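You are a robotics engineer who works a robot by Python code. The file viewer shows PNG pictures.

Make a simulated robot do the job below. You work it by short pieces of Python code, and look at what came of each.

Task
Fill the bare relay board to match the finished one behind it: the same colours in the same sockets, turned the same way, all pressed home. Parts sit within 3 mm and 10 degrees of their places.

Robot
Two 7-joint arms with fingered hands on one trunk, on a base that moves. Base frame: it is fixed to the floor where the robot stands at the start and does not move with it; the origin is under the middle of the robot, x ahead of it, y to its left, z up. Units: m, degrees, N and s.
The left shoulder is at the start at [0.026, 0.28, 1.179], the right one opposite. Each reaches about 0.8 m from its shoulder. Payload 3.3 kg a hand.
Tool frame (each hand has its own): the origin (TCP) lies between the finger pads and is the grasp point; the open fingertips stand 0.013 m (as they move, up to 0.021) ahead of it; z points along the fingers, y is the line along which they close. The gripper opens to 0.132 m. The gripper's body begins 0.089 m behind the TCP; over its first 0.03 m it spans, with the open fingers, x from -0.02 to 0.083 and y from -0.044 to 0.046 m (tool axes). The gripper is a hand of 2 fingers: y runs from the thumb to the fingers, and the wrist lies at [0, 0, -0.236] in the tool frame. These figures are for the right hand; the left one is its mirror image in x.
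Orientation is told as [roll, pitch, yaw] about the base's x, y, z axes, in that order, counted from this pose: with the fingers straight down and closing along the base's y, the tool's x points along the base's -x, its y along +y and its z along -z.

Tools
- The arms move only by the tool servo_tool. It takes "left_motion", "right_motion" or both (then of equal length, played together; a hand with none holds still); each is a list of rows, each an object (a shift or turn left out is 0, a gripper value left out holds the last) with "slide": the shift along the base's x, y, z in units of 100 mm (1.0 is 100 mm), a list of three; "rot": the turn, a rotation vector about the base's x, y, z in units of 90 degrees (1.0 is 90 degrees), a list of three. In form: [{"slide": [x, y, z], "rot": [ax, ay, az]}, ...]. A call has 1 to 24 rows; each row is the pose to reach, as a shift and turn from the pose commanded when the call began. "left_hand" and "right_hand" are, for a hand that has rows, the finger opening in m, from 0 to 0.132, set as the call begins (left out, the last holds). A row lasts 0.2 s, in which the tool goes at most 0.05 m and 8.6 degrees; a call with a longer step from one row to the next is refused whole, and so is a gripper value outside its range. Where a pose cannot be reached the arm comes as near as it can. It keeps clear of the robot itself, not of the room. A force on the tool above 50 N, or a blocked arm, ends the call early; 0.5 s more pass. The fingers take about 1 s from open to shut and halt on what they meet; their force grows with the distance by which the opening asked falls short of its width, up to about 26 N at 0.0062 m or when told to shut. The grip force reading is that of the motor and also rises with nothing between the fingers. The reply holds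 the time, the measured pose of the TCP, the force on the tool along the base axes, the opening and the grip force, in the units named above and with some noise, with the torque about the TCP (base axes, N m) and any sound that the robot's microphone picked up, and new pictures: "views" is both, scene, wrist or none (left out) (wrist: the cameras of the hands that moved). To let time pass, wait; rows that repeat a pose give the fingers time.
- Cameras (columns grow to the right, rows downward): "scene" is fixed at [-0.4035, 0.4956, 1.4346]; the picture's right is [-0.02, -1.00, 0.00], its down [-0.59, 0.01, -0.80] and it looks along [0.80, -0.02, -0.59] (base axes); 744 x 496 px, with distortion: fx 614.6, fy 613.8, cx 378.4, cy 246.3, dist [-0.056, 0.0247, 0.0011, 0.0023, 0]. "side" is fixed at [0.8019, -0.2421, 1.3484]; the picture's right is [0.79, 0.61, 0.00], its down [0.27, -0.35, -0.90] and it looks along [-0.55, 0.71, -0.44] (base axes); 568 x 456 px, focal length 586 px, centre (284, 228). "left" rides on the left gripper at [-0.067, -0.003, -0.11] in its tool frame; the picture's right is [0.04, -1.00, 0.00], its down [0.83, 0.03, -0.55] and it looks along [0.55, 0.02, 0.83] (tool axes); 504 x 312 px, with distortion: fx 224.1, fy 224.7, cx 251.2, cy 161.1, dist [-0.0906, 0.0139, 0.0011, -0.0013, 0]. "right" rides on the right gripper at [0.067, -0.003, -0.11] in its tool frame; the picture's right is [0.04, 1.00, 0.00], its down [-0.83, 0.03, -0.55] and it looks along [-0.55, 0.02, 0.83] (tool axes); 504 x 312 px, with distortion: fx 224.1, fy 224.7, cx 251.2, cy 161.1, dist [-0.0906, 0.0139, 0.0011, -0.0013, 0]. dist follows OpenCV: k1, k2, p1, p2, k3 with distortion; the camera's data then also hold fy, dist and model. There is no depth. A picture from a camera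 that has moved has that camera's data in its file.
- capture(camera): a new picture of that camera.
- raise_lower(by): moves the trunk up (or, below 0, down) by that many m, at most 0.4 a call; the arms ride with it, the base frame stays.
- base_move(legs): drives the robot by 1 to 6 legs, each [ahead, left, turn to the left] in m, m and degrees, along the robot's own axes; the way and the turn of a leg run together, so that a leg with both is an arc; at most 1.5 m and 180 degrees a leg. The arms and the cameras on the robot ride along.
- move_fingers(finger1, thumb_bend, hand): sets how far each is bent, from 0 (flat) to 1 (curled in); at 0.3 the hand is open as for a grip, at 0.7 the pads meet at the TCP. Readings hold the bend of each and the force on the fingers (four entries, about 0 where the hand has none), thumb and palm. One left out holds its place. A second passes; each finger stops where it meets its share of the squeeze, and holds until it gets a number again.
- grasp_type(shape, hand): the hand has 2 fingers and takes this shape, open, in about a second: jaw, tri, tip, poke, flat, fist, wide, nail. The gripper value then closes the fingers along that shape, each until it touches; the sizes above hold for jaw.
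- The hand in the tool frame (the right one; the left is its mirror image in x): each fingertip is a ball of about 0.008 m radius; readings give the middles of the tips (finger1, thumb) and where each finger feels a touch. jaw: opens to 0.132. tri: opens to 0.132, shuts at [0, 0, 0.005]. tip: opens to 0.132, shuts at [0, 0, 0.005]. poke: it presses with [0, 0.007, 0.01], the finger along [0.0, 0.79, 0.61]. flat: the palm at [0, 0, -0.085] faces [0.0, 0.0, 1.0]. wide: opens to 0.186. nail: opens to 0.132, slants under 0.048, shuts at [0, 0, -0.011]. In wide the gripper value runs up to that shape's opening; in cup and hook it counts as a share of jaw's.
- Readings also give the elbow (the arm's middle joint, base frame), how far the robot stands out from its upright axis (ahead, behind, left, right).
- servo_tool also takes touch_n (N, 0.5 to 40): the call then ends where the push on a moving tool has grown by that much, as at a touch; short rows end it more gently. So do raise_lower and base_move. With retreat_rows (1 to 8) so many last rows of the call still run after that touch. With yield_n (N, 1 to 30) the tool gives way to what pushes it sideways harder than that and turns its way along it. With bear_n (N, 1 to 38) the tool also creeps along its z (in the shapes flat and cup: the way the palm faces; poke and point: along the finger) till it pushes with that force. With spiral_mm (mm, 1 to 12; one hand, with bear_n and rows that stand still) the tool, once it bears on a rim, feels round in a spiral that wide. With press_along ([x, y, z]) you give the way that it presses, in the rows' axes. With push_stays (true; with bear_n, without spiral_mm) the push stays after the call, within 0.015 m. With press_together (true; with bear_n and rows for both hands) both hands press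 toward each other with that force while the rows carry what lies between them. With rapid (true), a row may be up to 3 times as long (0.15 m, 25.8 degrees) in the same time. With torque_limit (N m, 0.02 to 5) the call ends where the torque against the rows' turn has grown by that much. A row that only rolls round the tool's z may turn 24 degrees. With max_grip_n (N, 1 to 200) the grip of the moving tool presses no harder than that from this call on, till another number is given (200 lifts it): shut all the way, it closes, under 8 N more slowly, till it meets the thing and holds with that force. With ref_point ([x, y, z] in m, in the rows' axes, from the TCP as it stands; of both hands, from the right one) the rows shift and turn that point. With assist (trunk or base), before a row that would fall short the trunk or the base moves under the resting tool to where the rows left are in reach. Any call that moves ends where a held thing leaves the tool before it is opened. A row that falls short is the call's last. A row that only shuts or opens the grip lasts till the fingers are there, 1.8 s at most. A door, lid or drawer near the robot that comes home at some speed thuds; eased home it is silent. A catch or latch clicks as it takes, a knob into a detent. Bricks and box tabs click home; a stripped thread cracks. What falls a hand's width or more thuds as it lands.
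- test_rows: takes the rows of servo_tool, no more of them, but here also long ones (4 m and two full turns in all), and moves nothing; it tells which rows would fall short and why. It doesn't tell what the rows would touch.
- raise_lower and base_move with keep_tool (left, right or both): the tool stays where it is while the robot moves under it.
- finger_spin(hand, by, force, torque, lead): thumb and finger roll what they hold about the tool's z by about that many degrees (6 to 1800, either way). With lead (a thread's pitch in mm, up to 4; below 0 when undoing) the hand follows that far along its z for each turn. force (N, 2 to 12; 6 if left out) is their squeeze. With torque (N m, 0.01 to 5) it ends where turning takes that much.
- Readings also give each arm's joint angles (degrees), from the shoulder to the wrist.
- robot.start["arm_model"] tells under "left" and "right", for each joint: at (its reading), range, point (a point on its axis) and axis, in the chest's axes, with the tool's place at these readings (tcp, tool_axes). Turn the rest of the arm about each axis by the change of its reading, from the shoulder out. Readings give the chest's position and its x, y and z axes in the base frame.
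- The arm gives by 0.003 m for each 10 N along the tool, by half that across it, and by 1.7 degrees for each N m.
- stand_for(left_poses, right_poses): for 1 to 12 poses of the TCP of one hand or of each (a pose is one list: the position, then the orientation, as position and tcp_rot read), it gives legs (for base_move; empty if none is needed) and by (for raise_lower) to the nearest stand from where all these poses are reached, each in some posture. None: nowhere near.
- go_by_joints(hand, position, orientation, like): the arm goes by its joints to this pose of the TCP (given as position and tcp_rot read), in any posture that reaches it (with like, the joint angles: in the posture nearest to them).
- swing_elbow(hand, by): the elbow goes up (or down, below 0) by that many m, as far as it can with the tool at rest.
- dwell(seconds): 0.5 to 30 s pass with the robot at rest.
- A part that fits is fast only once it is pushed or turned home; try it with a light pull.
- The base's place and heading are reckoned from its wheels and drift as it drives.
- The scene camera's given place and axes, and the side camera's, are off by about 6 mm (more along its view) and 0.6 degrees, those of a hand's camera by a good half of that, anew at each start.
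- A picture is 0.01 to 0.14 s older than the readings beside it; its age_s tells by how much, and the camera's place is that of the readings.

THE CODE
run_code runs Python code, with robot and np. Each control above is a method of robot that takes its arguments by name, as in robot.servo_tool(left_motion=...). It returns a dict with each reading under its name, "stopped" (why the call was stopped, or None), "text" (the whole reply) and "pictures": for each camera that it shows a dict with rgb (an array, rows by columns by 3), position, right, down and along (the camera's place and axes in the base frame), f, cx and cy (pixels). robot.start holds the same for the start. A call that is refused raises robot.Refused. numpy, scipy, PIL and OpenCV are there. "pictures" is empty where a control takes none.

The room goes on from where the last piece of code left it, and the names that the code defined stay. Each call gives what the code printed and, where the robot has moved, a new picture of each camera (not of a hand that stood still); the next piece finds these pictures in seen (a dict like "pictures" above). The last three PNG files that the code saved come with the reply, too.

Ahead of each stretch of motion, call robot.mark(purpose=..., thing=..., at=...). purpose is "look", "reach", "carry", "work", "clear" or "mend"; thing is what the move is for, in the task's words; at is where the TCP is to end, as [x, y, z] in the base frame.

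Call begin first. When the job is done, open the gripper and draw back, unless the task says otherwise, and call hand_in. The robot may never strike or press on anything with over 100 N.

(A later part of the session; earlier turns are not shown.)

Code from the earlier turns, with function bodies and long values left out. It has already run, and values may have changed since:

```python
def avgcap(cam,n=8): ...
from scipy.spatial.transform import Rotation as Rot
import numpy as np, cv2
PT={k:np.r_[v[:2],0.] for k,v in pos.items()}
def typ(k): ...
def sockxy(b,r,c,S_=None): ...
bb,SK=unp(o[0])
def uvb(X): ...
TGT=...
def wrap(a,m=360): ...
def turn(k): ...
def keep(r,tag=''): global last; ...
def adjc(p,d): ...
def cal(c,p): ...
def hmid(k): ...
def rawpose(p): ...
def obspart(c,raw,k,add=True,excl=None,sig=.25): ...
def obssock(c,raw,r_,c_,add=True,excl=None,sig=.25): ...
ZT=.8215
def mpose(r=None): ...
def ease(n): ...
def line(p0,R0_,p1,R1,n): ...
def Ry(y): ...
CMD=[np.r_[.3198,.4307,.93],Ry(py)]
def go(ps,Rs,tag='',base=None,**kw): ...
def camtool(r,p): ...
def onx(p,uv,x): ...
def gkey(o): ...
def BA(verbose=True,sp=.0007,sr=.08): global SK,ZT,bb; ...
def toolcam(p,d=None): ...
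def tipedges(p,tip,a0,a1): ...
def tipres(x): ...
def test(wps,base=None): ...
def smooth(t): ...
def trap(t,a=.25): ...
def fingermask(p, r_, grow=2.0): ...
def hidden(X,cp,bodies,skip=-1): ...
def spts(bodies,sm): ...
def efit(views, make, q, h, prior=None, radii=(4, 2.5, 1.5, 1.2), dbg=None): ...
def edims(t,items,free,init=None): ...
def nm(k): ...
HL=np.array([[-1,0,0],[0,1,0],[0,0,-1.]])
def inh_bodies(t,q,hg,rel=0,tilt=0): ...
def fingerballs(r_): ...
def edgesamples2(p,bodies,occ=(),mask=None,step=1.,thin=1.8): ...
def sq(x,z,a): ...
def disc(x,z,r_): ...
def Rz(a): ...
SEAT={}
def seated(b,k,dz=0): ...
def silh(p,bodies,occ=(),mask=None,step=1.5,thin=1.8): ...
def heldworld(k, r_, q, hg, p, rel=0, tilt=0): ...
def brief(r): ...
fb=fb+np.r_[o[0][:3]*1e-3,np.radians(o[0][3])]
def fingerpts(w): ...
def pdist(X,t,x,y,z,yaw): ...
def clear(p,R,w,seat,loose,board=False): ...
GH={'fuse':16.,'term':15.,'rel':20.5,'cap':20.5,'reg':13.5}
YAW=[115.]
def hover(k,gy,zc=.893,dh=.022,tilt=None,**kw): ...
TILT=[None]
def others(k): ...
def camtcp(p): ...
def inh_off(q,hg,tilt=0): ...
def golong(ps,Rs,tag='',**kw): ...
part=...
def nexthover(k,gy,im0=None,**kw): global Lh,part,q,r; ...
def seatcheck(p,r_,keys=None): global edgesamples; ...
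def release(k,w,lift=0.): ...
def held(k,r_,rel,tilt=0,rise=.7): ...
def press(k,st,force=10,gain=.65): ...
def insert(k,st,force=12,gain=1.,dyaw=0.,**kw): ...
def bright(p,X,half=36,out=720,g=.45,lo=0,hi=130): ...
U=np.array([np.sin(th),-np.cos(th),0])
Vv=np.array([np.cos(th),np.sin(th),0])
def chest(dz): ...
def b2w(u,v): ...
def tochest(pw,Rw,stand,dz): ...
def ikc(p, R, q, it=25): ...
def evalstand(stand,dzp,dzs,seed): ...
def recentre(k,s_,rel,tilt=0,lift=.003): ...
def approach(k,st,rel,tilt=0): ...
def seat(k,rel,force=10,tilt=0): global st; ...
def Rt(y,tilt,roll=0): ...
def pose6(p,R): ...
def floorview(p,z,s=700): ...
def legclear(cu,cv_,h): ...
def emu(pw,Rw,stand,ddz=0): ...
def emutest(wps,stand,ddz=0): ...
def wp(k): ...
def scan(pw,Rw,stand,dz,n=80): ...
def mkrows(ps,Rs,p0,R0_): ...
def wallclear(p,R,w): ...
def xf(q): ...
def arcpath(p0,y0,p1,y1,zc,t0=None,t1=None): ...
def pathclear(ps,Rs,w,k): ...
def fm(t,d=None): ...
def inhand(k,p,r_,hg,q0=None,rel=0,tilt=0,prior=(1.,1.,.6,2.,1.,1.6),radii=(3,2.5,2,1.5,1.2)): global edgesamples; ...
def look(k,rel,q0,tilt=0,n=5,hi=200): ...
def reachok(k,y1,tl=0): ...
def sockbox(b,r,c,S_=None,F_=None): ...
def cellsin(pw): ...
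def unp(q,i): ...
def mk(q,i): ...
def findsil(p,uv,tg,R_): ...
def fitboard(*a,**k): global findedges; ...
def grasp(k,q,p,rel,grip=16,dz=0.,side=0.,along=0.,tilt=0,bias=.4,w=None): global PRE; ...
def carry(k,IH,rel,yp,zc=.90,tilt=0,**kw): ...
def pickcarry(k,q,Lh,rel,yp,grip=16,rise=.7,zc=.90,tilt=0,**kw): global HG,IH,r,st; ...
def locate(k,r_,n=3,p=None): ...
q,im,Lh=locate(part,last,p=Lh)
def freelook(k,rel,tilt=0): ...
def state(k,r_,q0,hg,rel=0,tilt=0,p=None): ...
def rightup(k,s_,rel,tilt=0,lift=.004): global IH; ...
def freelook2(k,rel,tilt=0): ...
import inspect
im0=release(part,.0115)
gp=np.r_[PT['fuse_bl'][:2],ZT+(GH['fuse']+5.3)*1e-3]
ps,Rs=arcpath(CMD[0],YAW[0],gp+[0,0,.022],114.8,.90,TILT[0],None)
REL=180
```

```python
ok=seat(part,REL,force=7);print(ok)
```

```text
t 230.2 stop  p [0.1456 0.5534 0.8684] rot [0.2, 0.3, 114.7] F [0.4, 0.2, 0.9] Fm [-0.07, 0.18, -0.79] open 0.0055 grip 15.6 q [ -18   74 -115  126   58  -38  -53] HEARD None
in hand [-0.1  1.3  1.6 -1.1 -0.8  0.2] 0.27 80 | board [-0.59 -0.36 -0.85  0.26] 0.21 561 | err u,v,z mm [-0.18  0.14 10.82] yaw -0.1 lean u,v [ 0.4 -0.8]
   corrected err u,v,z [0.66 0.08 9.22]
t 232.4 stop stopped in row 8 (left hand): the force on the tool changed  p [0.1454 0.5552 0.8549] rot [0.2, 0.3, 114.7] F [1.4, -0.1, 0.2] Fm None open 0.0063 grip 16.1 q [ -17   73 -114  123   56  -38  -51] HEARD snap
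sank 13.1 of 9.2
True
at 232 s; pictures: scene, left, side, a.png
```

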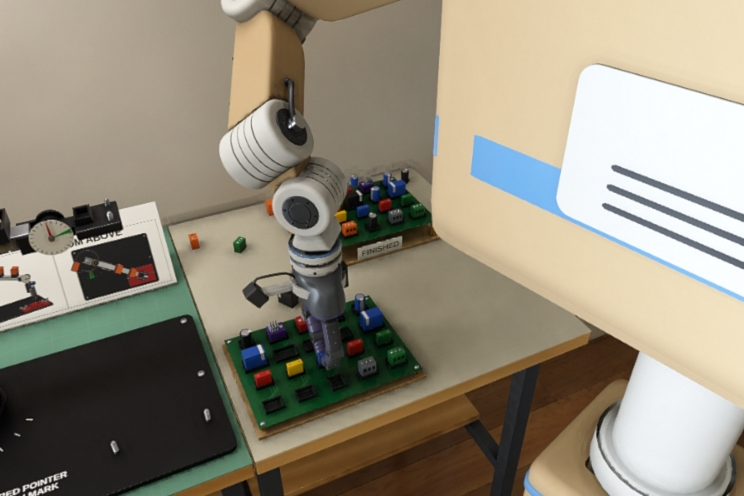

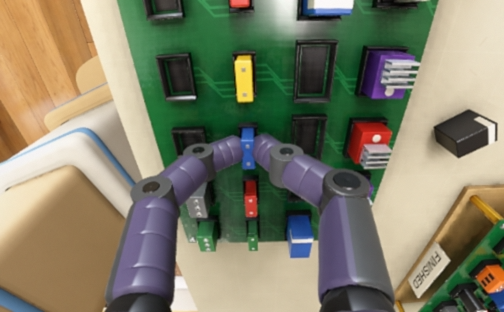

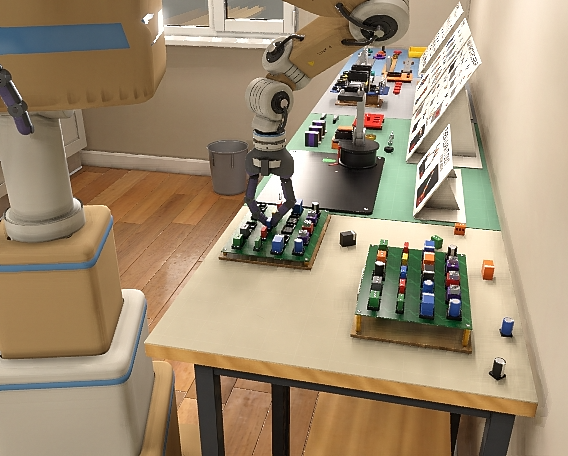

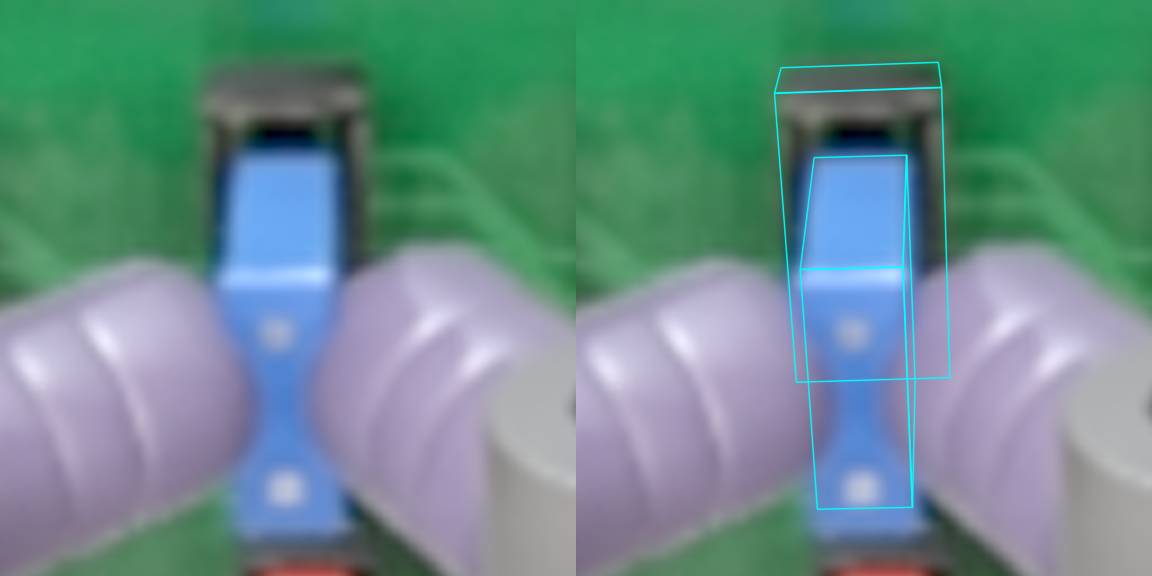

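```python
p_now=np.array(last['left_position'])
for w_ in(16,20,26): print(w_,clear(p_now,CMD[1],w_,list(SEAT),[]))
for t_ in ['rel','term','cap']:
    print(t_,[(V_.min(0).round(4),V_.max(0).round(4)) for V_,F_ in fm(t_)][:4])
S2=list(SEAT)+['fuse_bl']
for k_,S3 in(('rel_k',S2),('rel_or',S2+['rel_k'])):
  s_=sockxy(bb,*TGT[k_][:2])
  for dz_ in(0,1.5):
    for al_ in(-4,-2,0,2,4):
        p_=np.r_[s_,bb[2]+.0005+(GH['rel']+dz_+5.3-1.5)*1e-3]+U*al_*1e-3
        print(k_,dz_,al_,[clear(p_,Ry(114.6),w_,S3,[]) for w_ in(13,19,22)])
```

```text
16 (23.5, 'fuse_y')
20 (24.3, 'fuse_y')
26 (25.7, 'fuse_y')
rel [(array([-13.65  ,  -7.6922,   0.    ]), array([13.65  ,  7.6922, 24.898 ])), (array([ 7.1615, -7.8922, 25.098 ]), array([11.5669,  7.8922, 25.098 ])), (array([ 7.1615, -7.8922, 11.7231]), array([11.5669, -7.8922, 25.098 ])), (array([ 7.1615,  7.8922, 11.7231]), array([11.5669,  7.8922, 25.098 ]))]
term [(array([-9.6916, -6.348 ,  0.    ]), array([ 9.6916,  6.348 , 19.0783])), (array([-8.0526, -0.7526, 19.2783]), array([-4.5474,  2.7526, 19.3783])), (array([-1.7526, -0.7526, 19.2783]), array([ 1.7526,  2.7526, 19.3783])), (array([ 4.5474, -0.7526, 19.2783]), array([ 8.0526,  2.7526, 19.3783]))]
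cap [(array([-7.6194, -7.6194,  0.    ]), array([7.6194, 7.6194, 3.8578])), (array([-7.2959, -7.2959,  3.8578]), array([ 7.2959,  7.2959, 24.8844])), (array([ 7.7261, -2.3   ,  5.8578]), array([ 7.7261,  2.3   , 24.8844])), (array([-5.55  , -5.55  , 25.0844]), array([ 5.55  ,  5.55  , 25.1844]))]
rel_k 0 -4 [(4.8, 'reg_r'), (2.3, 'reg_r'), (1.0, 'reg_r')]
rel_k 0 -2 [(4.8, 'reg_r'), (2.2, 'reg_r'), (1.0, 'reg_r')]
rel_k 0 0 [(4.8, 'reg_r'), (2.3, 'reg_r'), (1.0, 'reg_r')]
rel_k 0 2 [(4.8, 'reg_r'), (2.3, 'reg_r'), (1.0, 'reg_r')]
rel_k 0 4 [(4.8, 'reg_r'), (2.3, 'reg_r'), (1.0, 'reg_r')]
rel_k 1.5 -4 [(5.5, 'reg_r'), (3.0, 'reg_r'), (1.8, 'reg_r')]
rel_k 1.5 -2 [(5.5, 'reg_r'), (3.0, 'reg_r'), (1.8, 'reg_r')]
rel_k 1.5 0 [(5.5, 'reg_r'), (3.0, 'reg_r'), (1.8, 'reg_r')]
rel_k 1.5 2 [(5.5, 'reg_r'), (3.0, 'reg_r'), (1.8, 'reg_r')]
rel_k 1.5 4 [(5.5, 'reg_r'), (3.0, 'reg_r'), (1.8, 'reg_r')]
rel_or 0 -4 [(4.8, 'reg_p1'), (2.2, 'reg_p1'), (1.0, 'reg_p1')]
rel_or 0 -2 [(4.8, 'reg_p1'), (2.2, 'reg_p1'), (1.0, 'reg_p1')]
rel_or 0 0 [(4.8, 'reg_p1'), (2.3, 'reg_p1'), (1.0, 'reg_p1')]
rel_or 0 2 [(4.8, 'reg_p1'), (2.3, 'reg_p1'), (1.0, 'reg_p1')]
rel_or 0 4 [(4.8, 'reg_p1'), (2.3, 'reg_p1'), (1.1, 'reg_p1')]
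rel_or 1.5 -4 [(5.5, 'reg_p1'), (2.9, 'reg_p1'), (1.8, 'reg_p1')]
rel_or 1.5 -2 [(5.5, 'reg_p1'), (3.0, 'reg_p1'), (1.8, 'reg_p1')]
rel_or 1.5 0 [(5.5, 'reg_p1'), (3.0, 'reg_p1'), (1.8, 'reg_p1')]
rel_or 1.5 2 [(5.5, 'reg_p1'), (3.0, 'reg_p1'), (1.8, 'reg_p1')]
rel_or 1.5 4 [(5.5, 'reg_p1'), (3.0, 'reg_p1'), (1.8, 'reg_p1')]
at 232 s; pictures: none, as the robot has not moved
```

```python
im0=release(part,.026)
GH['rel']=21.0
gp=np.r_[PT['rel_k'][:2],ZT+(GH['rel']+5.3)*1e-3]
ps,Rs=arcpath(CMD[0],YAW[0],gp+[0,0,.022],236,.90,TILT[0],None)
print(pathclear(ps[1:],Rs[1:],26,'x'),len(ps))
assert pathclear(ps[1:],Rs[1:],26,'x')[0]>4
nexthover('rel_k',236,im0,zc=.90)
```

```text
t 233.7 stop  p [0.1449 0.5553 0.8547] rot [0.2, 0.3, 114.7] F [0.2, 1.1, 0.1] Fm [0.56, -0.01, 0.64] open 0.0272 grip 0.1 q [ -17   73 -114  123   55  -38  -51] HEARD None
seats: fuse_g dz 0.5+-0.2 rms 0.28; reg_r dz -0.4+-0.1 rms 0.56; fuse_y dz 0.3+-0.2 rms 0.42; rel_b2 dz 0.4+-0.1 rms 0.30; term_g2 dz 1.1+-0.1 rms 0.33; term_gy dz 1.5+-0.1 rms 0.31; fuse_r2 dz 0.5+-0.1 rms 0.42; reg_p1 dz -0.3+-0.1 rms 0.46; fuse_bl dz 0.8+-0.1 rms 0.32
(14.0, 'rel_k') 24
t 238.6 stop  p [0.2885 0.6149 0.8712] rot [-0.2, 0.0, -124.4] F [-0.1, -0.1, -0.4] Fm [0.07, 0.36, -0.14] open 0.0273 grip 0.0 q [ -10   96 -102  112   23  -14   96] HEARD None
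rel_k seen at [ 0.2867  0.6159 56.0427] shift [-0.6 -1.2 -0.4] rms 0.21 n 113 score 0.72
at 239 s; pictures: scene, left, side, a.png
```

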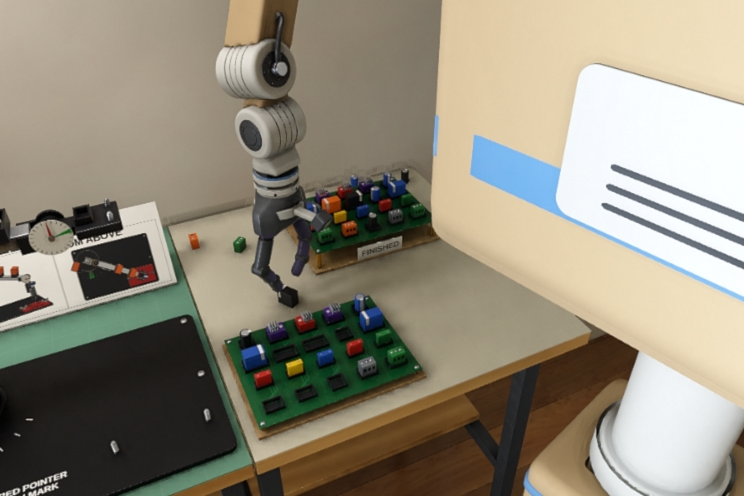

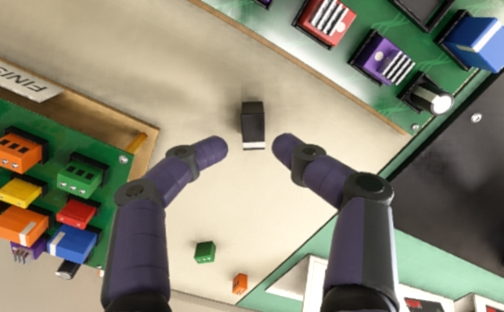

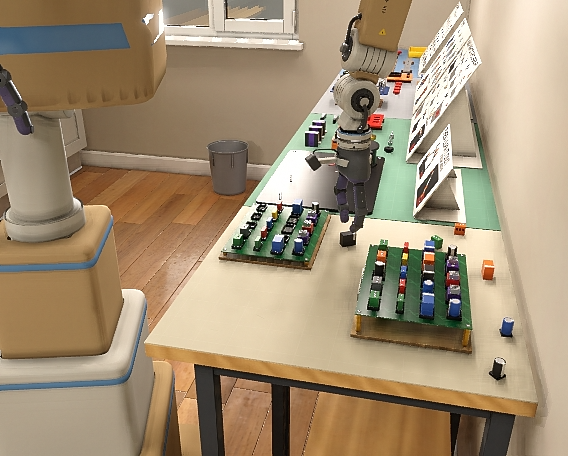

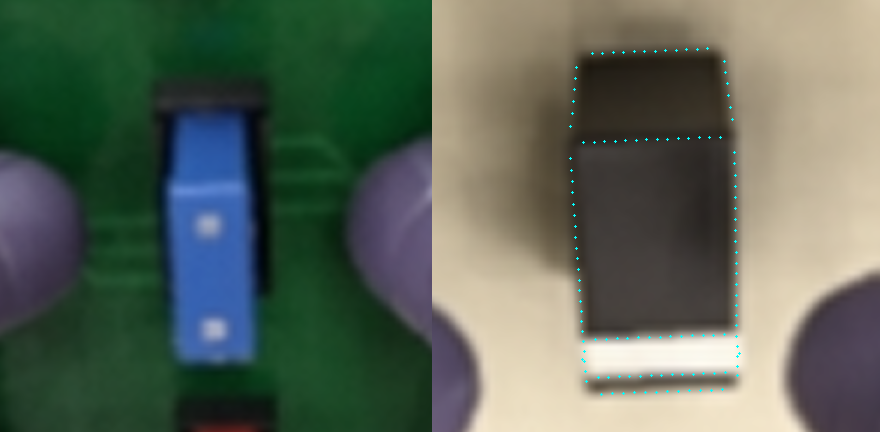

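```python
REL=180
assert reachok(part,114.6)
pickcarry(part,q,Lh,REL,114.6,zc=.903)
```

```text
every row is in reach
room (30.4, 'bare board') shift [ -2.    0.7 -22.8] yaw 236.0 seen-CMD [ 1.4 -2.7  1.9]
t 239.9 stop  p [0.2865 0.6167 0.8484] rot [-0.2, 0.0, -124.4] F [-0.3, -0.1, -0.9] Fm None open 0.0273 grip 0.1 q [ -10   92 -102  107   22  -15   97] HEARD None
offset before closing [ 0.3 -0.1 -0.2  0.   0.   0.6]
t 241.3 stop  p [0.2866 0.6167 0.8484] rot [-0.2, 0.0, -124.4] F [0.2, -0.4, -0.3] Fm [-0.16, -0.02, 0.15] open 0.0138 grip 16.4 q [ -10   92 -102  107   22  -15   97] HEARD None
[[-0.0001, 0.0131, 0.0045], [0.0004, -0.0133, 0.0038]] [[0.0001, 0.0077, 0.0044], [0.0003, -0.0081, 0.0035]]
before [ 0.3 -0.1 -0.2  0.   0.   0.5] 0.26 200
held   [ 0.   0.2 -0.  -0.7  0.3  0.7] 0.21 148
offset [-0.8  0.8 -0.5]
t 246.2 stop  p [0.1805 0.5665 0.8743] rot [0.3, -0.1, 114.0] F [0.0, 0.5, -0.5] Fm [-0.02, 0.2, -0.52] open 0.0133 grip 16.1 q [ -20   83 -108  126   47  -34  -46] HEARD None
in hand [-0.2  0.6 -0.1 -0.3 -0.6  0.8] 0.28 143 | board [-0.11 -0.86 -0.7   0.09] 0.22 569 | err u,v,z mm [ 1.85 -1.43 11.89] yaw -0.1 lean u,v [ 0.5 -0.2]
   corrected err u,v,z [ 2.65 -1.48 10.29]
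at 246 s; pictures: scene, left, side, a.png
```

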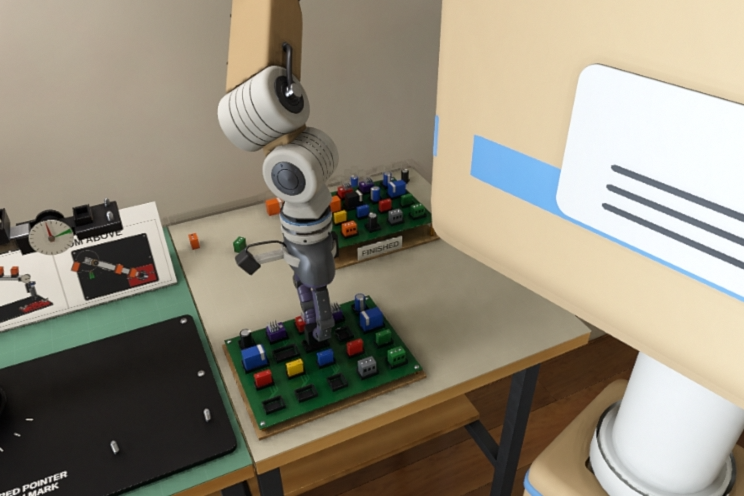

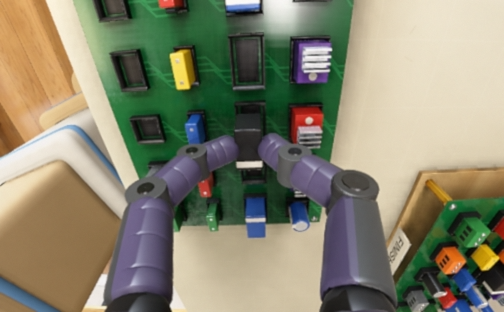

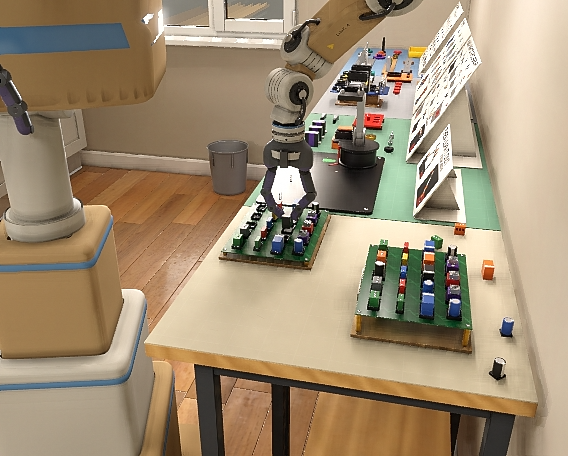

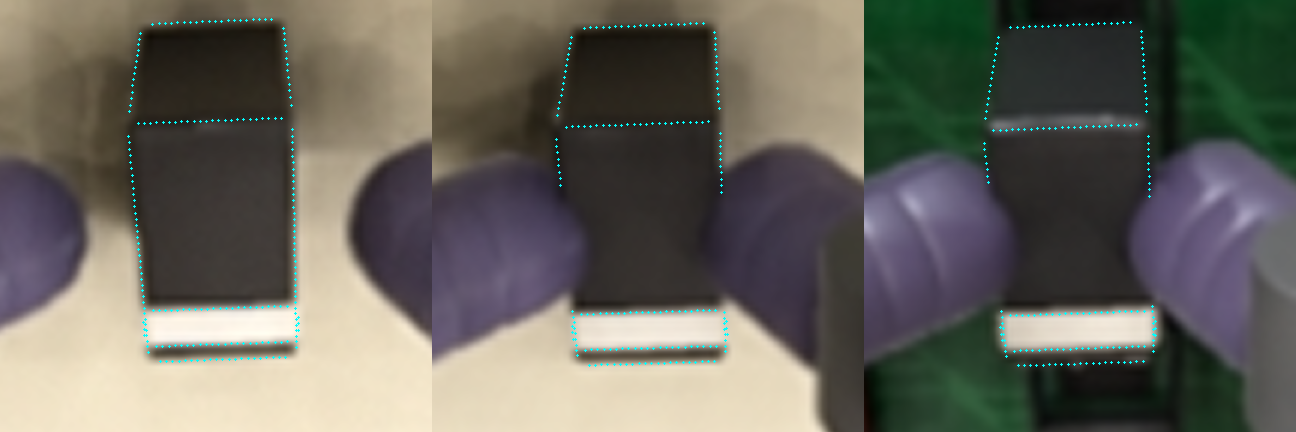

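```python
ok=seat(part,REL,force=9);print(ok)
print(last['left_finger forces'],last['left_touch'])
```

```text
t 247.1 stop  p [0.1799 0.5719 0.8729] rot [0.3, -0.1, 114.0] F [0.2, -0.8, -0.6] Fm [0.15, -0.19, -0.57] open 0.0133 grip 16.1 q [ -20   83 -108  125   47  -33  -46] HEARD None
in hand [-0.1  0.4  0.  -0.2 -0.7  0.5] 0.27 157 | board [-0.35  0.37 -0.05  0.13] 0.22 611 | err u,v,z mm [-1.51  0.61 10.75] yaw -0.5 lean u,v [ 0.6 -0. ]
   corrected err u,v,z [-0.72  0.54  9.15]
t 249.2 stop stopped in row 8 (left hand): the force on the tool changed  p [0.1809 0.5699 0.8636] rot [0.0, 0.1, 114.3] F [-0.4, -0.3, 3.5] Fm None open 0.0135 grip 16.0 q [ -19   82 -107  123   45  -33  -44] HEARD snap
sank 9.9 of 9.2
True
[15.7, 0.0, 0.1, 0.0, 14.7, 0.1] [[0.0002, 0.0092, 0.0038], [0.0001, -0.0065, 0.0039]]
at 249 s; pictures: scene, left, side, a.png
```

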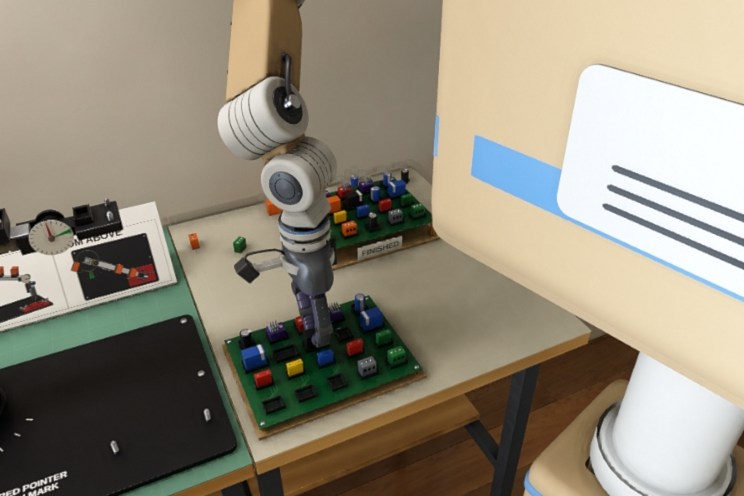

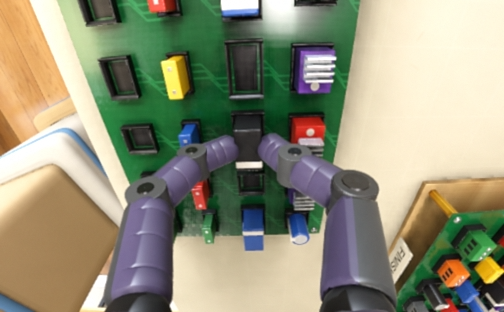

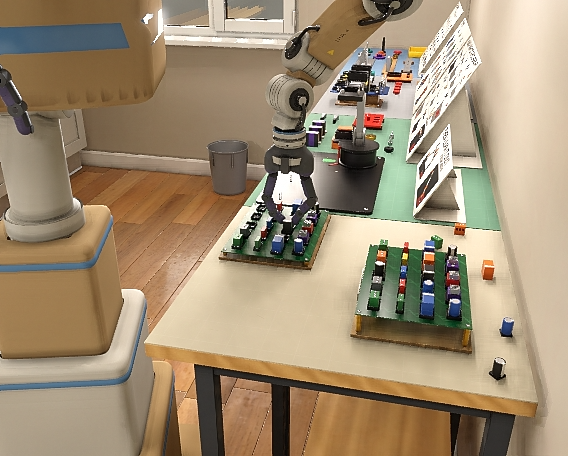

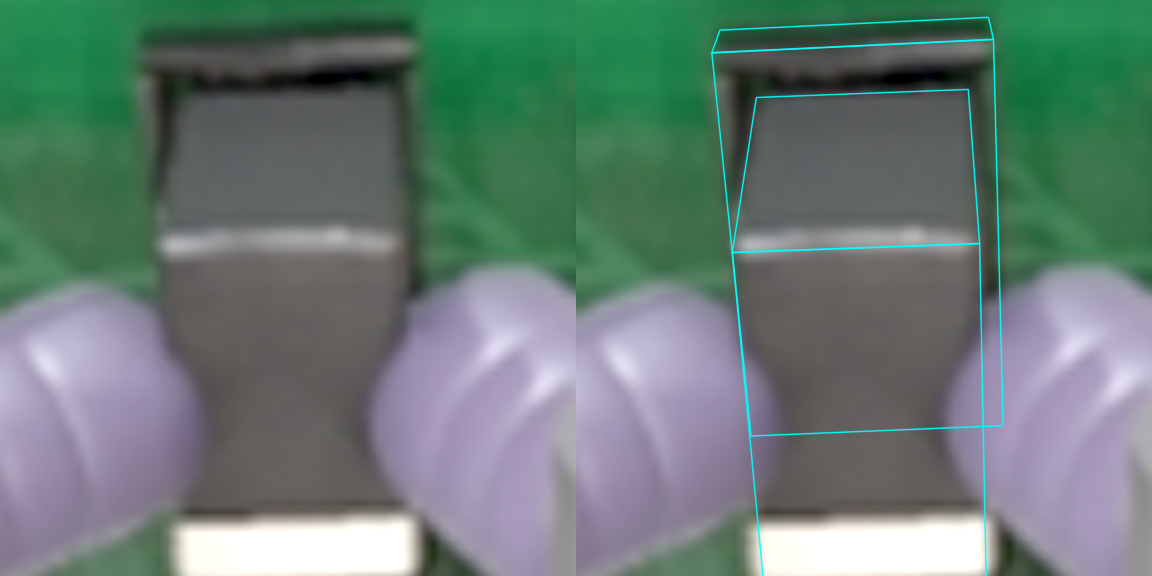

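```python
im0=release(part,.0215)
print(last['left_finger forces'],last['left_touch'],last['left_fingertips'])
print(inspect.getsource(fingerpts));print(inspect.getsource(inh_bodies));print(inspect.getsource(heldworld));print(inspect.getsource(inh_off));print(HL)
k_='rel_or'
for yaw_ in(297.3,):
  for tl_ in(0,-5,-10,-15):
    for al_ in(0,-3,-5):
        R1=Rt(yaw_,tl_);tipc=np.r_[PT[k_][:2],ZT+GH['rel']*1e-3]+Rz(yaw_)@[al_*1e-3,0,0];gp=tipc-R1@[0,0,.0053]
        print(yaw_,tl_,al_,[ (clear(gp+[0,0,dz_],R1,22,list(SEAT),[],True),wallclear(gp+[0,0,dz_],R1,22)) for dz_ in(0,.01,.022)])
```

```text
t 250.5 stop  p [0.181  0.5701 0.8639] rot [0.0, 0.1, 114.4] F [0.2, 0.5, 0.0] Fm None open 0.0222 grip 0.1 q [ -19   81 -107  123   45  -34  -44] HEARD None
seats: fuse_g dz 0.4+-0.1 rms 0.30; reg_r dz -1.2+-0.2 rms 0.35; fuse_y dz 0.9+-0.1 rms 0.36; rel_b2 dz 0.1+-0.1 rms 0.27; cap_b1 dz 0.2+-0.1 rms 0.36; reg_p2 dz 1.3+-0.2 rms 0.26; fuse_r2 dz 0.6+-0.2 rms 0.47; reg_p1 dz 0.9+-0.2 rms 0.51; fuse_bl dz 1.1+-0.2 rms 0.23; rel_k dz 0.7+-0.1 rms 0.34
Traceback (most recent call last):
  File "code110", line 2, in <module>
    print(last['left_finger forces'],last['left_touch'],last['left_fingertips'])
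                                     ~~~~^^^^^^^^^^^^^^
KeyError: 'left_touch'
at 250 s; pictures: scene, left, side
```

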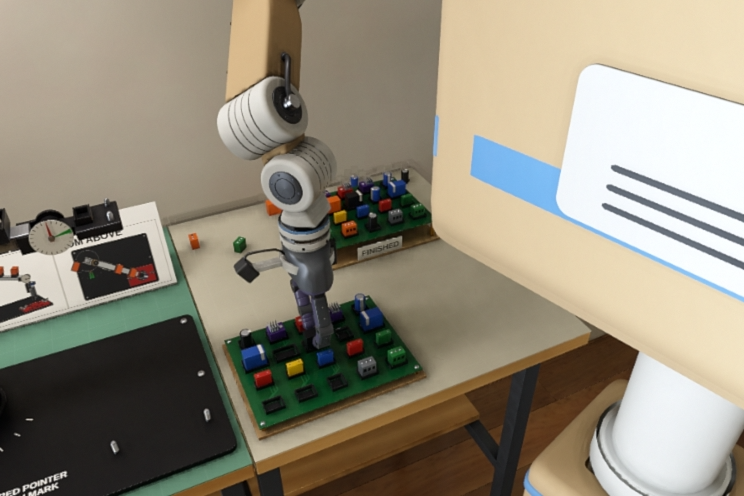

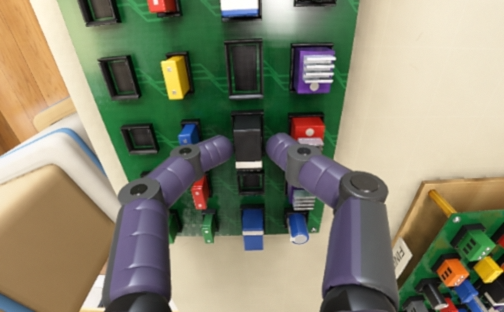

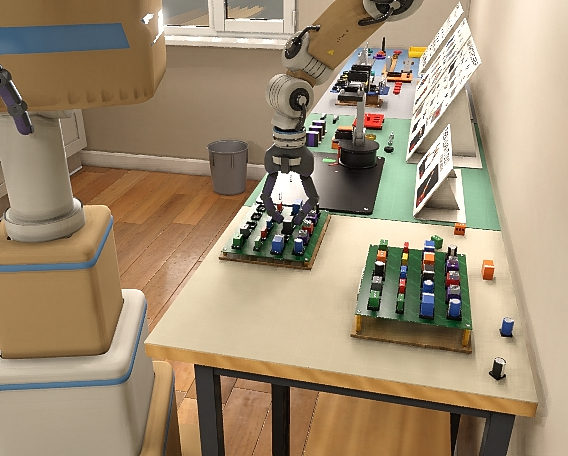

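```python
print(HL)
k_='rel_or'
for yaw_ in(297.3,):
  for tl_ in(0,-5,-10,-15):
    for al_ in(0,-3,-5):
        R1=Rt(yaw_,tl_);tipc=np.r_[PT[k_][:2],ZT+GH['rel']*1e-3]+Rz(yaw_)@[al_*1e-3,0,0];gp=tipc-R1@[0,0,.0053]
        print(yaw_,tl_,al_,[ (clear(gp+[0,0,dz_],R1,22,list(SEAT),[],True),wallclear(gp+[0,0,dz_],R1,22)) for dz_ in(0,.01,.022)])
```

```text
[[-1.  0.  0.]
 [ 0.  1.  0.]
 [ 0.  0. -1.]]
297.3 0 0 [((1.8, 'finished board'), np.float64(3.5)), ((6.9, 'finished board'), np.float64(3.5)), ((12.3, 'finished board'), np.float64(3.5))]
297.3 0 -3 [((2.8, 'finished board'), np.float64(3.6)), ((7.6, 'finished board'), np.float64(3.6)), ((12.9, 'finished board'), np.float64(3.6))]
297.3 0 -5 [((3.8, 'finished board'), np.float64(3.7)), ((8.3, 'finished board'), np.float64(3.7)), ((13.4, 'finished board'), np.float64(3.7))]
297.3 -5 0 [((2.4, 'finished board'), np.float64(3.7)), ((7.1, 'finished board'), np.float64(3.7)), ((12.4, 'finished board'), np.float64(3.7))]
297.3 -5 -3 [((3.9, 'finished board'), np.float64(3.8)), ((8.1, 'finished board'), np.float64(3.8)), ((13.0, 'finished board'), np.float64(3.8))]
297.3 -5 -5 [((5.1, 'finished board'), np.float64(3.9)), ((8.9, 'finished board'), np.float64(3.9)), ((13.6, 'finished board'), np.float64(3.9))]
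297.3 -10 0 [((3.3, 'finished board'), np.float64(3.9)), ((7.4, 'finished board'), np.float64(3.9)), ((12.4, 'finished board'), np.float64(3.9))]
297.3 -10 -3 [((5.1, 'finished board'), np.float64(4.0)), ((8.6, 'finished board'), np.float64(4.0)), ((13.1, 'finished board'), np.float64(4.0))]
297.3 -10 -5 [((6.5, 'finished board'), np.float64(4.1)), ((9.6, 'finished board'), np.float64(4.1)), ((13.7, 'finished board'), np.float64(4.1))]
297.3 -15 0 [((4.3, 'finished board'), np.float64(4.1)), ((7.8, 'finished board'), np.float64(4.1)), ((12.4, 'finished board'), np.float64(4.1))]
297.3 -15 -3 [((6.4, 'finished board'), np.float64(4.2)), ((9.1, 'finished board'), np.float64(4.2)), ((13.2, 'finished board'), np.float64(4.2))]
297.3 -15 -5 [((7.9, 'finished board'), np.float64(4.3)), ((10.2, 'finished board'), np.float64(4.3)), ((13.9, 'finished board'), np.float64(4.3))]
at 250 s; pictures: none, as the robot has not moved
```

```python
def hoverpath(k,gy,zc=.893,dh=.022,tilt=None,off=(0,0,0)):
    gp=np.r_[PT[k][:2],ZT+(GH[typ(k)]+5.3)*1e-3]
    return arcpath(CMD[0],YAW[0],gp+[0,0,dh]+off,gy,zc,TILT[0],tilt),gp
def hover(k,gy,zc=.893,dh=.022,tilt=None,off=(0,0,0),**kw):
    (ps,Rs),gp=hoverpath(k,gy,zc,dh,tilt,off)
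    robot.mark(purpose='reach',thing=nm(k),at=list(gp))
    r=golong(ps,Rs,'hover',views='wrist',**kw);YAW[0]=gy;TILT[0]=tilt;return r
def grasp(k,q,p,rel,grip=16,dz=0.,side=0.,along=0.,tilt=0,bias=.4,w=None):
    global PRE
    tw,Rw=camtcp(p);gy=YAW[0]+wrap(q[2]-rel-YAW[0]);tv=None if not tilt else Rz(gy)@[0,np.radians(tilt),0]
    R1=Rot.from_rotvec(tv if tilt else [0,0,0]).as_matrix()@Ry(gy)
    tipc=np.r_[q[:2],ZT+(GH[typ(k)]+dz)*1e-3]+Rz(gy)@[(along+bias)*1e-3,side*1e-3,0]
    gp=tipc-R1@[0,0,.0053];tz=.6*(tw[2]-.0006)+.4*CMD[0][2]
    c_=clear(gp,R1,(w or last['left_opening'])*1e3,list(SEAT),[k_ for k_ in PT if k_ not in SEAT and k_!=k],True);assert c_[0]>2,c_
    d=gp-np.r_[.8*tw[:2]+.2*CMD[0][:2],tz];p0=CMD[0].copy();print('room',c_,wallclear(gp,R1,(w or last['left_opening'])*1e3),'shift',(d*1e3).round(1),'yaw',round(gy,1),'seen-CMD',((tw-CMD[0])*1e3).round(1))
    ps=[p0+d*[a,a,b] for a,b in[(.8,.2),(1,.6),(1,.9),(1,1),(1,1)]]
    r=go(ps,[R1]*5,'down',views='wrist',**({'left_hand':w} if w else {}));YAW[0]=gy;TILT[0]=tv;PT[k]=q.copy()
    if r['stopped'] or abs(r['left_ft_force'][2])>3 or max(r['left_finger forces'])>1: print('CONTACT?',r['left_finger forces'],r.get('left_touch'));return None
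    PRE=(r,r['pictures']['left']);a0=along+5*np.sin(np.radians(tilt))
    o0,_=inhand(k,PRE[1],r,GH[typ(k)],q0=np.r_[-a0,-side,0,0,0,0],rel=rel,tilt=tilt,prior=(3,3,.3,.2,.2,2.5),radii=(5,4,3,2,1.5));e=o0[0][:2]+[a0,side];print('offset before closing',o0[0].round(1),'e',e.round(1))
    if abs(e[0])>(1.0 if typ(k)=='cap' else 3) or abs(e[1])>2.2:
        r=go([CMD[0]+Rz(gy)@np.r_[e*.9e-3,0]]*2,[R1]*2,'centre',views='wrist');PRE=(r,r['pictures']['left'])
    PRE=PRE+(np.r_[-a0,-side,0,0,0,0],)
    r=go([CMD[0]],[CMD[1]],'close',left_hand=0.,max_grip_n=grip,views='wrist');print(r['left_fingertips'],r.get('left_touch'))
    return r
def held(k,r_,rel,tilt=0,rise=.7):
    hg=GH[typ(k)]
    o0,i0=inhand(k,PRE[1],PRE[0],hg,q0=PRE[2],rel=rel,tilt=tilt,prior=(3,3,.3,.2,.2,2.5),radii=(5,4,3,2,1.5,1.2));print('before',o0[0].round(1),round(o0[1],2),o0[2])
    q0=o0[0]+[0,0,rise,0,0,0];q0[1]=.5
    G=avgcap('left',3);o1,i1=inhand(k,G,r_,hg,q0=q0,rel=rel,tilt=tilt);print('held  ',o1[0].round(1),round(o1[1],2),o1[2])
    return o1[0],np.hstack([i0,i1])
tv=Rz(297.3)@[0,np.radians(-10),0];OFF=-Vv*.006-U*.004
(ps,Rs),gp=hoverpath('rel_or',297.3,.92,.024,tv,OFF)
for p_,R_ in zip(ps,Rs): print((uvb(p_[:2])*1e3).round(0),round(p_[2],4),clear(p_,R_,22,list(SEAT),[k_ for k_ in PT if k_ not in SEAT],True),wallclear(p_,R_,22))
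idx=list(range(1,len(ps),2))
print(robot.test_rows(left_motion=mkrows([ps[i] for i in idx]+[gp-U*.004],[Rs[i] for i in idx]+[Rs[-1]],*CMD))['text'][:600])
```

```text
[[-2. 20.]] 0.8745 (3.1, 'rel_k') 366.9
[[-2. 20.]] 0.8966 (21.3, 'rel_k') 366.9
[[-2. 22.]] 0.9158 (39.6, 'rel_k') 365.5
[[-1. 26.]] 0.92 (43.2, 'rel_k') 361.2
[[ 0. 33.]] 0.92 (43.0, 'rel_k') 354.3
[[ 2. 43.]] 0.92 (43.0, 'rel_k') 344.9
[[ 4. 56.]] 0.92 (44.4, 'rel_k') 333.4
[[ 6. 72.]] 0.92 (46.0, 'reg_r') 320.3
[[ 9. 88.]] 0.92 (47.4, 'reg_r') 307.1
[[ 11. 104.]] 0.92 (53.5, 'reg_p2') 291.8
[[ 14. 120.]] 0.92 (62.4, 'reg_p2') 275.8
[[ 16. 136.]] 0.92 (74.7, 'reg_p2') 259.8
[[ 19. 152.]] 0.92 (63.1, 'finished board') 243.9
[[ 21. 168.]] 0.92 (53.9, 'finished board') 227.9
[[ 24. 184.]] 0.92 (45.5, 'F:term_g1') 211.9
[[ 26. 200.]] 0.92 (40.2, 'F:term_g1') 195.9
[[ 29. 216.]] 0.92 (39.1, 'F:term_g1') 179.9
[[ 31. 232.]] 0.92 (37.3, 'F:fuse_r1') 164.0
[[ 34. 248.]] 0.92 (33.9, 'F:rel_b1') 148.0
[[ 36. 264.]] 0.92 (28.7, 'F:rel_b1') 132.0
[[ 39. 280.]] 0.92 (28.1, 'F:rel_b1') 116.0
[[ 41. 296.]] 0.92 (32.4, 'F:cap_k1') 99.7
[[ 44. 312.]] 0.92 (31.5, 'F:cap_k1') 82.4
[[ 46. 329.]] 0.92 (36.4, 'F:cap_k1') 64.9
[[ 49. 344.]] 0.92 (36.6, 'F:cap_k1') 47.3
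[[ 51. 357.]] 0.92 (36.3, 'F:cap_k1') 33.3
[[ 52. 367.]] 0.92 (38.3, 'F:cap_k1') 22.8
[[ 53. 374.]] 0.92 (40.9, 'F:cap_k1') 15.5
[[ 54. 379.]] 0.9125 (39.2, 'F:cap_k1') 11.3
[[ 54. 380.]] 0.8961 (25.1, 'finished board') 9.9
[[ 54. 380.]] 0.8797 (12.5, 'finished board') 9.9
[[ 54. 380.]] 0.8722 (9.0, 'finished board') 9.9
[[ 54. 380.]] 0.8722 (9.0, 'finished board') 9.9
[[ 54. 380.]] 0.8722 (9.0, 'finished board') 9.9
left hand would fall short: row 15, 16, 17, 18 (row 15: joint 7 at its end (1 is at the shoulder); short by 0.006 m and 1.0 degrees; another posture of the arm reaches the last pose; with assist the robot looks for a place from which the rows are in reach)
left fingertips at the last pose, as now bent (base frame): [[0.553, 0.679, 0.843], [0.521, 0.662, 0.844]]
at 250 s; pictures: scene, side
```

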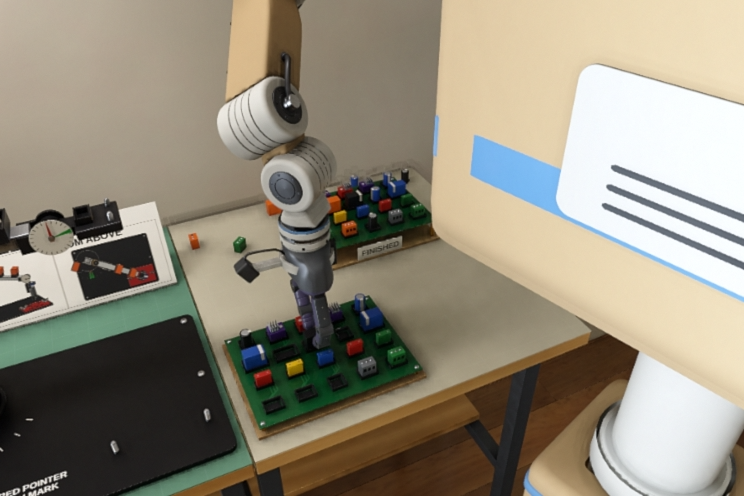

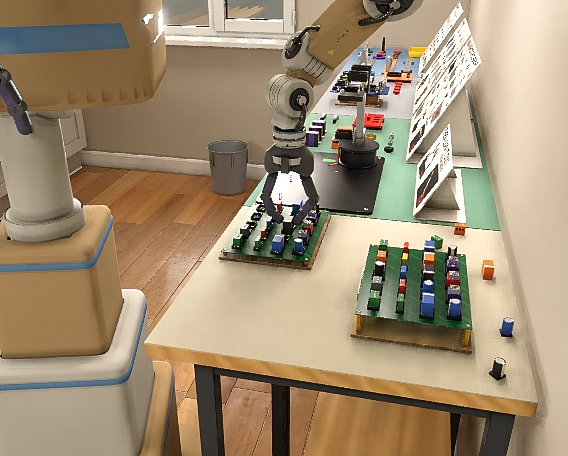

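```python
print([ (j['range']) for j in robot.start['arm_model']['left']['joints']] if 'joints' in robot.start['arm_model']['left'] else robot.start['arm_model']['left'])
def tseq(way):
    t=robot.test_rows(left_motion=mkrows([np.array(a) for a,b,c in way],[Rt(b,c) for a,b,c in way],*CMD))['text'].split('\n')[0];return t[:260]
def seq(k,yp,yq,tl,zc=.92,y0=None):
    y0=YAW[0] if y0 is None else y0
    p0=CMD[0];p=PT[k][:2];s=sockxy(bb,*TGT[k][:2]);g=ZT+(GH[typ(k)]+5.3)*1e-3;w=[([*p0[:2],zc],y0,0)]
    for a in(.25,.5,.75,1): w.append(([*(p0[:2]+(p-p0[:2])*a),zc],y0+(yp-y0)*a,tl*a))
    w+=[([*p,g],yp,tl),([*p,zc],yp,tl)]
    for a in(.25,.5,.75,1): w.append(([*(p+(s-p)*a),zc],yp+(yq-yp)*a,tl))
    w+=[([*s,g+.008],yq,tl)]
    return tseq(w)
for yp,yq,tl in[(297.3,114.6,0),(297.3,114.6,-5),(297.3,114.6,-10),(117.3,294.6,0),(117.3,294.6,10),(117.3,-65.4,0),(117.3,-65.4,10),(-62.7,114.6,0),(-62.7,114.6,-10)]:
    print(yp,yq,tl,seq('rel_or',yp,yq,tl))
```

```text
{'at': [-8.81, 136.24, 25.66, 126.96, -64.96, 40.06, -118.48], 'range': [[-66.0, 170.0], [-23.0, 147.0], [-147.0, 147.0], [2.0, 144.0], [-84.0, 84.0], [-115.0, 115.0], [-172.0, 172.0]], 'point': [[0.0165, 0.2118, 0.0013], [0.0165, 0.2778, 0.0014], [0.026, 0.3381, 0.0639], [0.0747, 0.4699, 0.2143], [0.2283, 0.3485, 0.1734], [0.2702, 0.3704, 0.1207], [0.2721, 0.3706, 0.0657]], 'axis': [[0.0001, -1.0, -0.002], [0.9886, 0.0004, -0.1504], [-0.1085, -0.6902, -0.7155], [0.3344, 0.6524, -0.6801], [-0.6496, -0.3633, -0.6679], [-0.4771, 0.8787, -0.014], [-0.035, -0.0031, 0.9994]], 'slides': [False, False, False, False, False, False, False], 'tcp': [0.2784, 0.3712, -0.1155], 'tool_axes': [[-0.9994, -0.0005, -0.035], [-0.0006, 1.0, 0.0031], [0.035, 0.0031, -0.9994]]}
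297.3 114.6 0 every row is in reach
297.3 114.6 -5 every row is in reach
297.3 114.6 -10 every row is in reach
117.3 294.6 0 every row is in reach
117.3 294.6 10 every row is in reach
117.3 -65.4 0 left hand would fall short: row 11, 12 (row 11: joint 7 at its end (1 is at the shoulder); short by 0.083 m and 40.0 degrees; another posture of the arm reaches the last pose; with assist the robot looks for a place from which the rows are in reach)
117.3 -65.4 10 left hand would fall short: row 11, 12 (row 11: joint 1, 7 at its end (1 is at the shoulder); short by 0.062 m and 30.0 degrees; another posture of the arm reaches the last pose; with assist the robot looks for a place from which the rows are in reach)
-62.7 114.6 0 left hand would fall short: row 6, 7 (row 6: joint 1, 7 at its end (1 is at the shoulder); short by 0.072 m and 1.0 degrees; another posture of the arm reaches the last pose; with assist the robot looks for a place from which the rows are in reach)
-62.7 114.6 -10 left hand would fall short: row 5, 6, 7 (row 5: joint 7 at its end (1 is at the shoulder); short by 0.003 m and 1.0 degrees; another posture of the arm reaches the last pose; with assist the robot looks for a place from which the rows are in reach)
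at 250 s; pictures: scene, side
```

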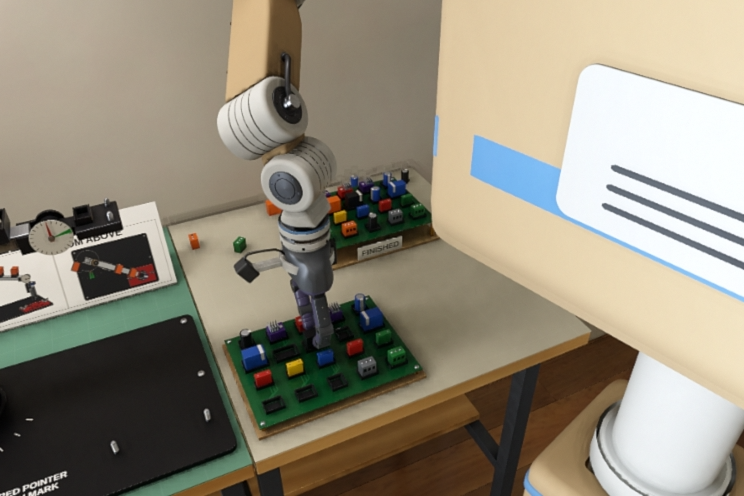

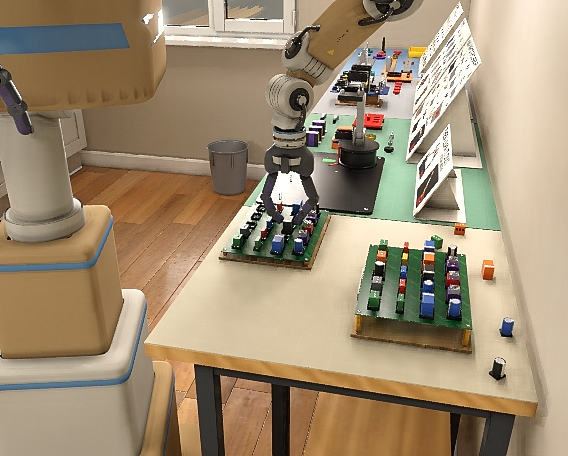

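```python
k_='rel_or';s_=sockxy(bb,*TGT[k_][:2])
for yaw_,yq,sg in((117.3,294.6,1),(297.3,114.6,-1)):
  for tl_ in(0,10,15,20):
    for al_ in(0,3,5):
        R1=Rt(yaw_,tl_*sg);tipc=np.r_[PT[k_][:2],ZT+GH['rel']*1e-3]+Rz(yaw_)@[sg*al_*1e-3,0,0]-Vv*.0015;gp=tipc-R1@[0,0,.0053]
        R2=Rt(yq,tl_*sg);tip2=np.r_[s_,bb[2]+GH['rel']*1e-3-.001]+Rz(yq)@[sg*al_*1e-3,0,0];g2=tip2-R2@[0,0,.0053]
        print(yaw_,tl_,al_,'pick',clear(gp,R1,22,list(SEAT),[],True),wallclear(gp,R1,22),'place',[clear(g2,R2,w_,list(SEAT),[]) for w_ in(13.5,20.5)])
p_=seen['side'] if 'side' in seen else None
```

```text
117.3 0 0 pick (-4.1, 'finished board') 2.6 place [(1.6, 'reg_p1'), (-0.6, 'reg_p1')]
117.3 0 3 pick (-2.2, 'finished board') 2.7 place [(1.6, 'reg_p1'), (-0.6, 'reg_p1')]
117.3 0 5 pick (-0.6, 'finished board') 2.8 place [(1.8, 'reg_p1'), (-0.4, 'reg_p1')]
117.3 10 0 pick (-1.8, 'finished board') 3.0 place [(1.5, 'reg_p1'), (-0.7, 'reg_p1')]
117.3 10 3 pick (0.7, 'finished board') 3.1 place [(1.6, 'reg_p1'), (-0.6, 'reg_p1')]
117.3 10 5 pick (2.5, 'finished board') 3.2 place [(2.1, 'reg_p1'), (-0.0, 'reg_p1')]
117.3 15 0 pick (-0.5, 'finished board') 3.2 place [(1.3, 'reg_p1'), (-0.9, 'reg_p1')]
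117.3 15 3 pick (2.1, 'finished board') 3.3 place [(1.7, 'reg_p1'), (-0.6, 'reg_p1')]
117.3 15 5 pick (3.9, 'finished board') 3.4 place [(2.2, 'reg_p1'), (0.2, 'reg_p1')]
117.3 20 0 pick (0.7, 'finished board') 3.4 place [(1.1, 'reg_p1'), (-1.0, 'reg_p1')]
117.3 20 3 pick (3.4, 'finished board') 3.5 place [(1.7, 'reg_p1'), (-0.5, 'reg_p1')]
117.3 20 5 pick (5.3, 'finished board') 3.6 place [(2.4, 'reg_p1'), (0.4, 'reg_p1')]
297.3 0 0 pick (0.6, 'finished board') 5.0 place [(4.9, 'reg_p1'), (1.8, 'reg_p1')]
297.3 0 3 pick (1.7, 'finished board') 5.1 place [(4.9, 'reg_p1'), (1.9, 'reg_p1')]
297.3 0 5 pick (2.8, 'finished board') 5.2 place [(5.0, 'reg_p1'), (2.0, 'reg_p1')]
297.3 10 0 pick (2.2, 'finished board') 5.4 place [(4.8, 'reg_p1'), (1.8, 'reg_p1')]
297.3 10 3 pick (4.2, 'finished board') 5.5 place [(4.9, 'reg_p1'), (1.9, 'reg_p1')]
297.3 10 5 pick (5.7, 'finished board') 5.6 place [(5.2, 'reg_p1'), (2.3, 'reg_p1')]
297.3 15 0 pick (3.4, 'finished board') 5.6 place [(4.7, 'reg_p1'), (1.7, 'reg_p1')]
297.3 15 3 pick (5.6, 'finished board') 5.7 place [(4.9, 'reg_p1'), (1.9, 'reg_p1')]
297.3 15 5 pick (7.2, 'finished board') 5.8 place [(5.3, 'reg_p1'), (2.4, 'reg_p1')]
297.3 20 0 pick (4.7, 'finished board') 5.8 place [(4.5, 'reg_p1'), (1.6, 'reg_p1')]
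297.3 20 3 pick (7.1, 'finished board') 5.9 place [(5.0, 'reg_p1'), (1.9, 'reg_p1')]
297.3 20 5 pick (8.7, 'finished board') 6.0 place [(5.4, 'fuse_y'), (2.6, 'reg_p1')]
at 250 s; pictures: none, as the robot has not moved
```

```python
AM=robot.start['arm_model']['left']
def fk(qd,r_):
    R=np.eye(3);t=np.zeros(3);pts=[]
    for i in range(7):
        a=np.array(AM['axis'][i]);p=np.array(AM['point'][i]);pts.append(R@p+t)
        Ri=Rot.from_rotvec(a/np.linalg.norm(a)*np.radians(qd[i]-AM['at'][i])).as_matrix()
        t=R@(p-Ri@p)+t;R=R@Ri
    return R@np.array(AM['tcp'])+t,R@np.array(AM['tool_axes']).T,pts
print({k_:v_ for k_,v_ in last.items() if 'chest' in k_})
def trial(yaw_,tl_,zc=.92,off=OFF,dh=.024):
    tv=Rz(yaw_)@[0,np.radians(tl_),0]
    (ps,Rs),gp=hoverpath('rel_or',yaw_,zc,dh,tv,off)
    n=len(ps)-2;idx=sorted(set(np.linspace(1,n-1,22).round().astype(int)))
    return robot.test_rows(left_motion=mkrows([ps[i] for i in idx]+[gp-U*.004],[Rs[i] for i in idx]+[Rs[-1]],*CMD))['text'].split('\n')[0][:150]
for tl_ in(0,-10,-15):
    for yaw_ in(285,290,294,297.3,302):
        print(tl_,yaw_,trial(yaw_,tl_))
```

```text
{'chest position': [-0.0652, 0.2167, 1.3558], 'chest axes': [[0.6729, -0.7397, -0.0039], [0.7397, 0.6729, -0.0026], [0.0045, -0.0012, 1.0]]}
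0 285 every row is in reach
0 290 every row is in reach
0 294 every row is in reach
0 297.3 every row is in reach
0 302 every row is in reach
-10 285 every row is in reach
-10 290 every row is in reach
-10 294 every row is in reach
-10 297.3 left hand would fall short: row 21, 22, 23 (row 21: joint 7 at its end (1 is at the shoulder); short by 0.023 m and 1.0 degrees; another posture of th
-10 302 left hand would fall short: row 21, 22, 23 (row 21: joint 3, 7 at its end (1 is at the shoulder); short by 0.021 m and 0.0 degrees; another posture of
-15 285 left hand would fall short: row 23 (row 23: the arm is stretched; short by 0.013 m and 0.0 degrees; the last pose is in reach with the trunk moved by 
-15 290 left hand would fall short: row 20, 21, 22, 23 (row 20: joint 3 at its end (1 is at the shoulder); short by 0.011 m and 2.0 degrees; the last pose is 
-15 294 left hand would fall short: row 20, 21, 22, 23 (row 20: joint 3, 7 at its end (1 is at the shoulder); short by 0.009 m and 2.0 degrees; the last pose 
-15 297.3 left hand would fall short: row 20, 21, 22, 23 (row 20: joint 3, 7 at its end (1 is at the shoulder); short by 0.007 m and 2.0 degrees; another postur
-15 302 left hand would fall short: row 20, 21, 22, 23 (row 20: joint 3, 7 at its end (1 is at the shoulder); short by 0.004 m and 1.0 degrees; another postur
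at 250 s; pictures: scene, side
```

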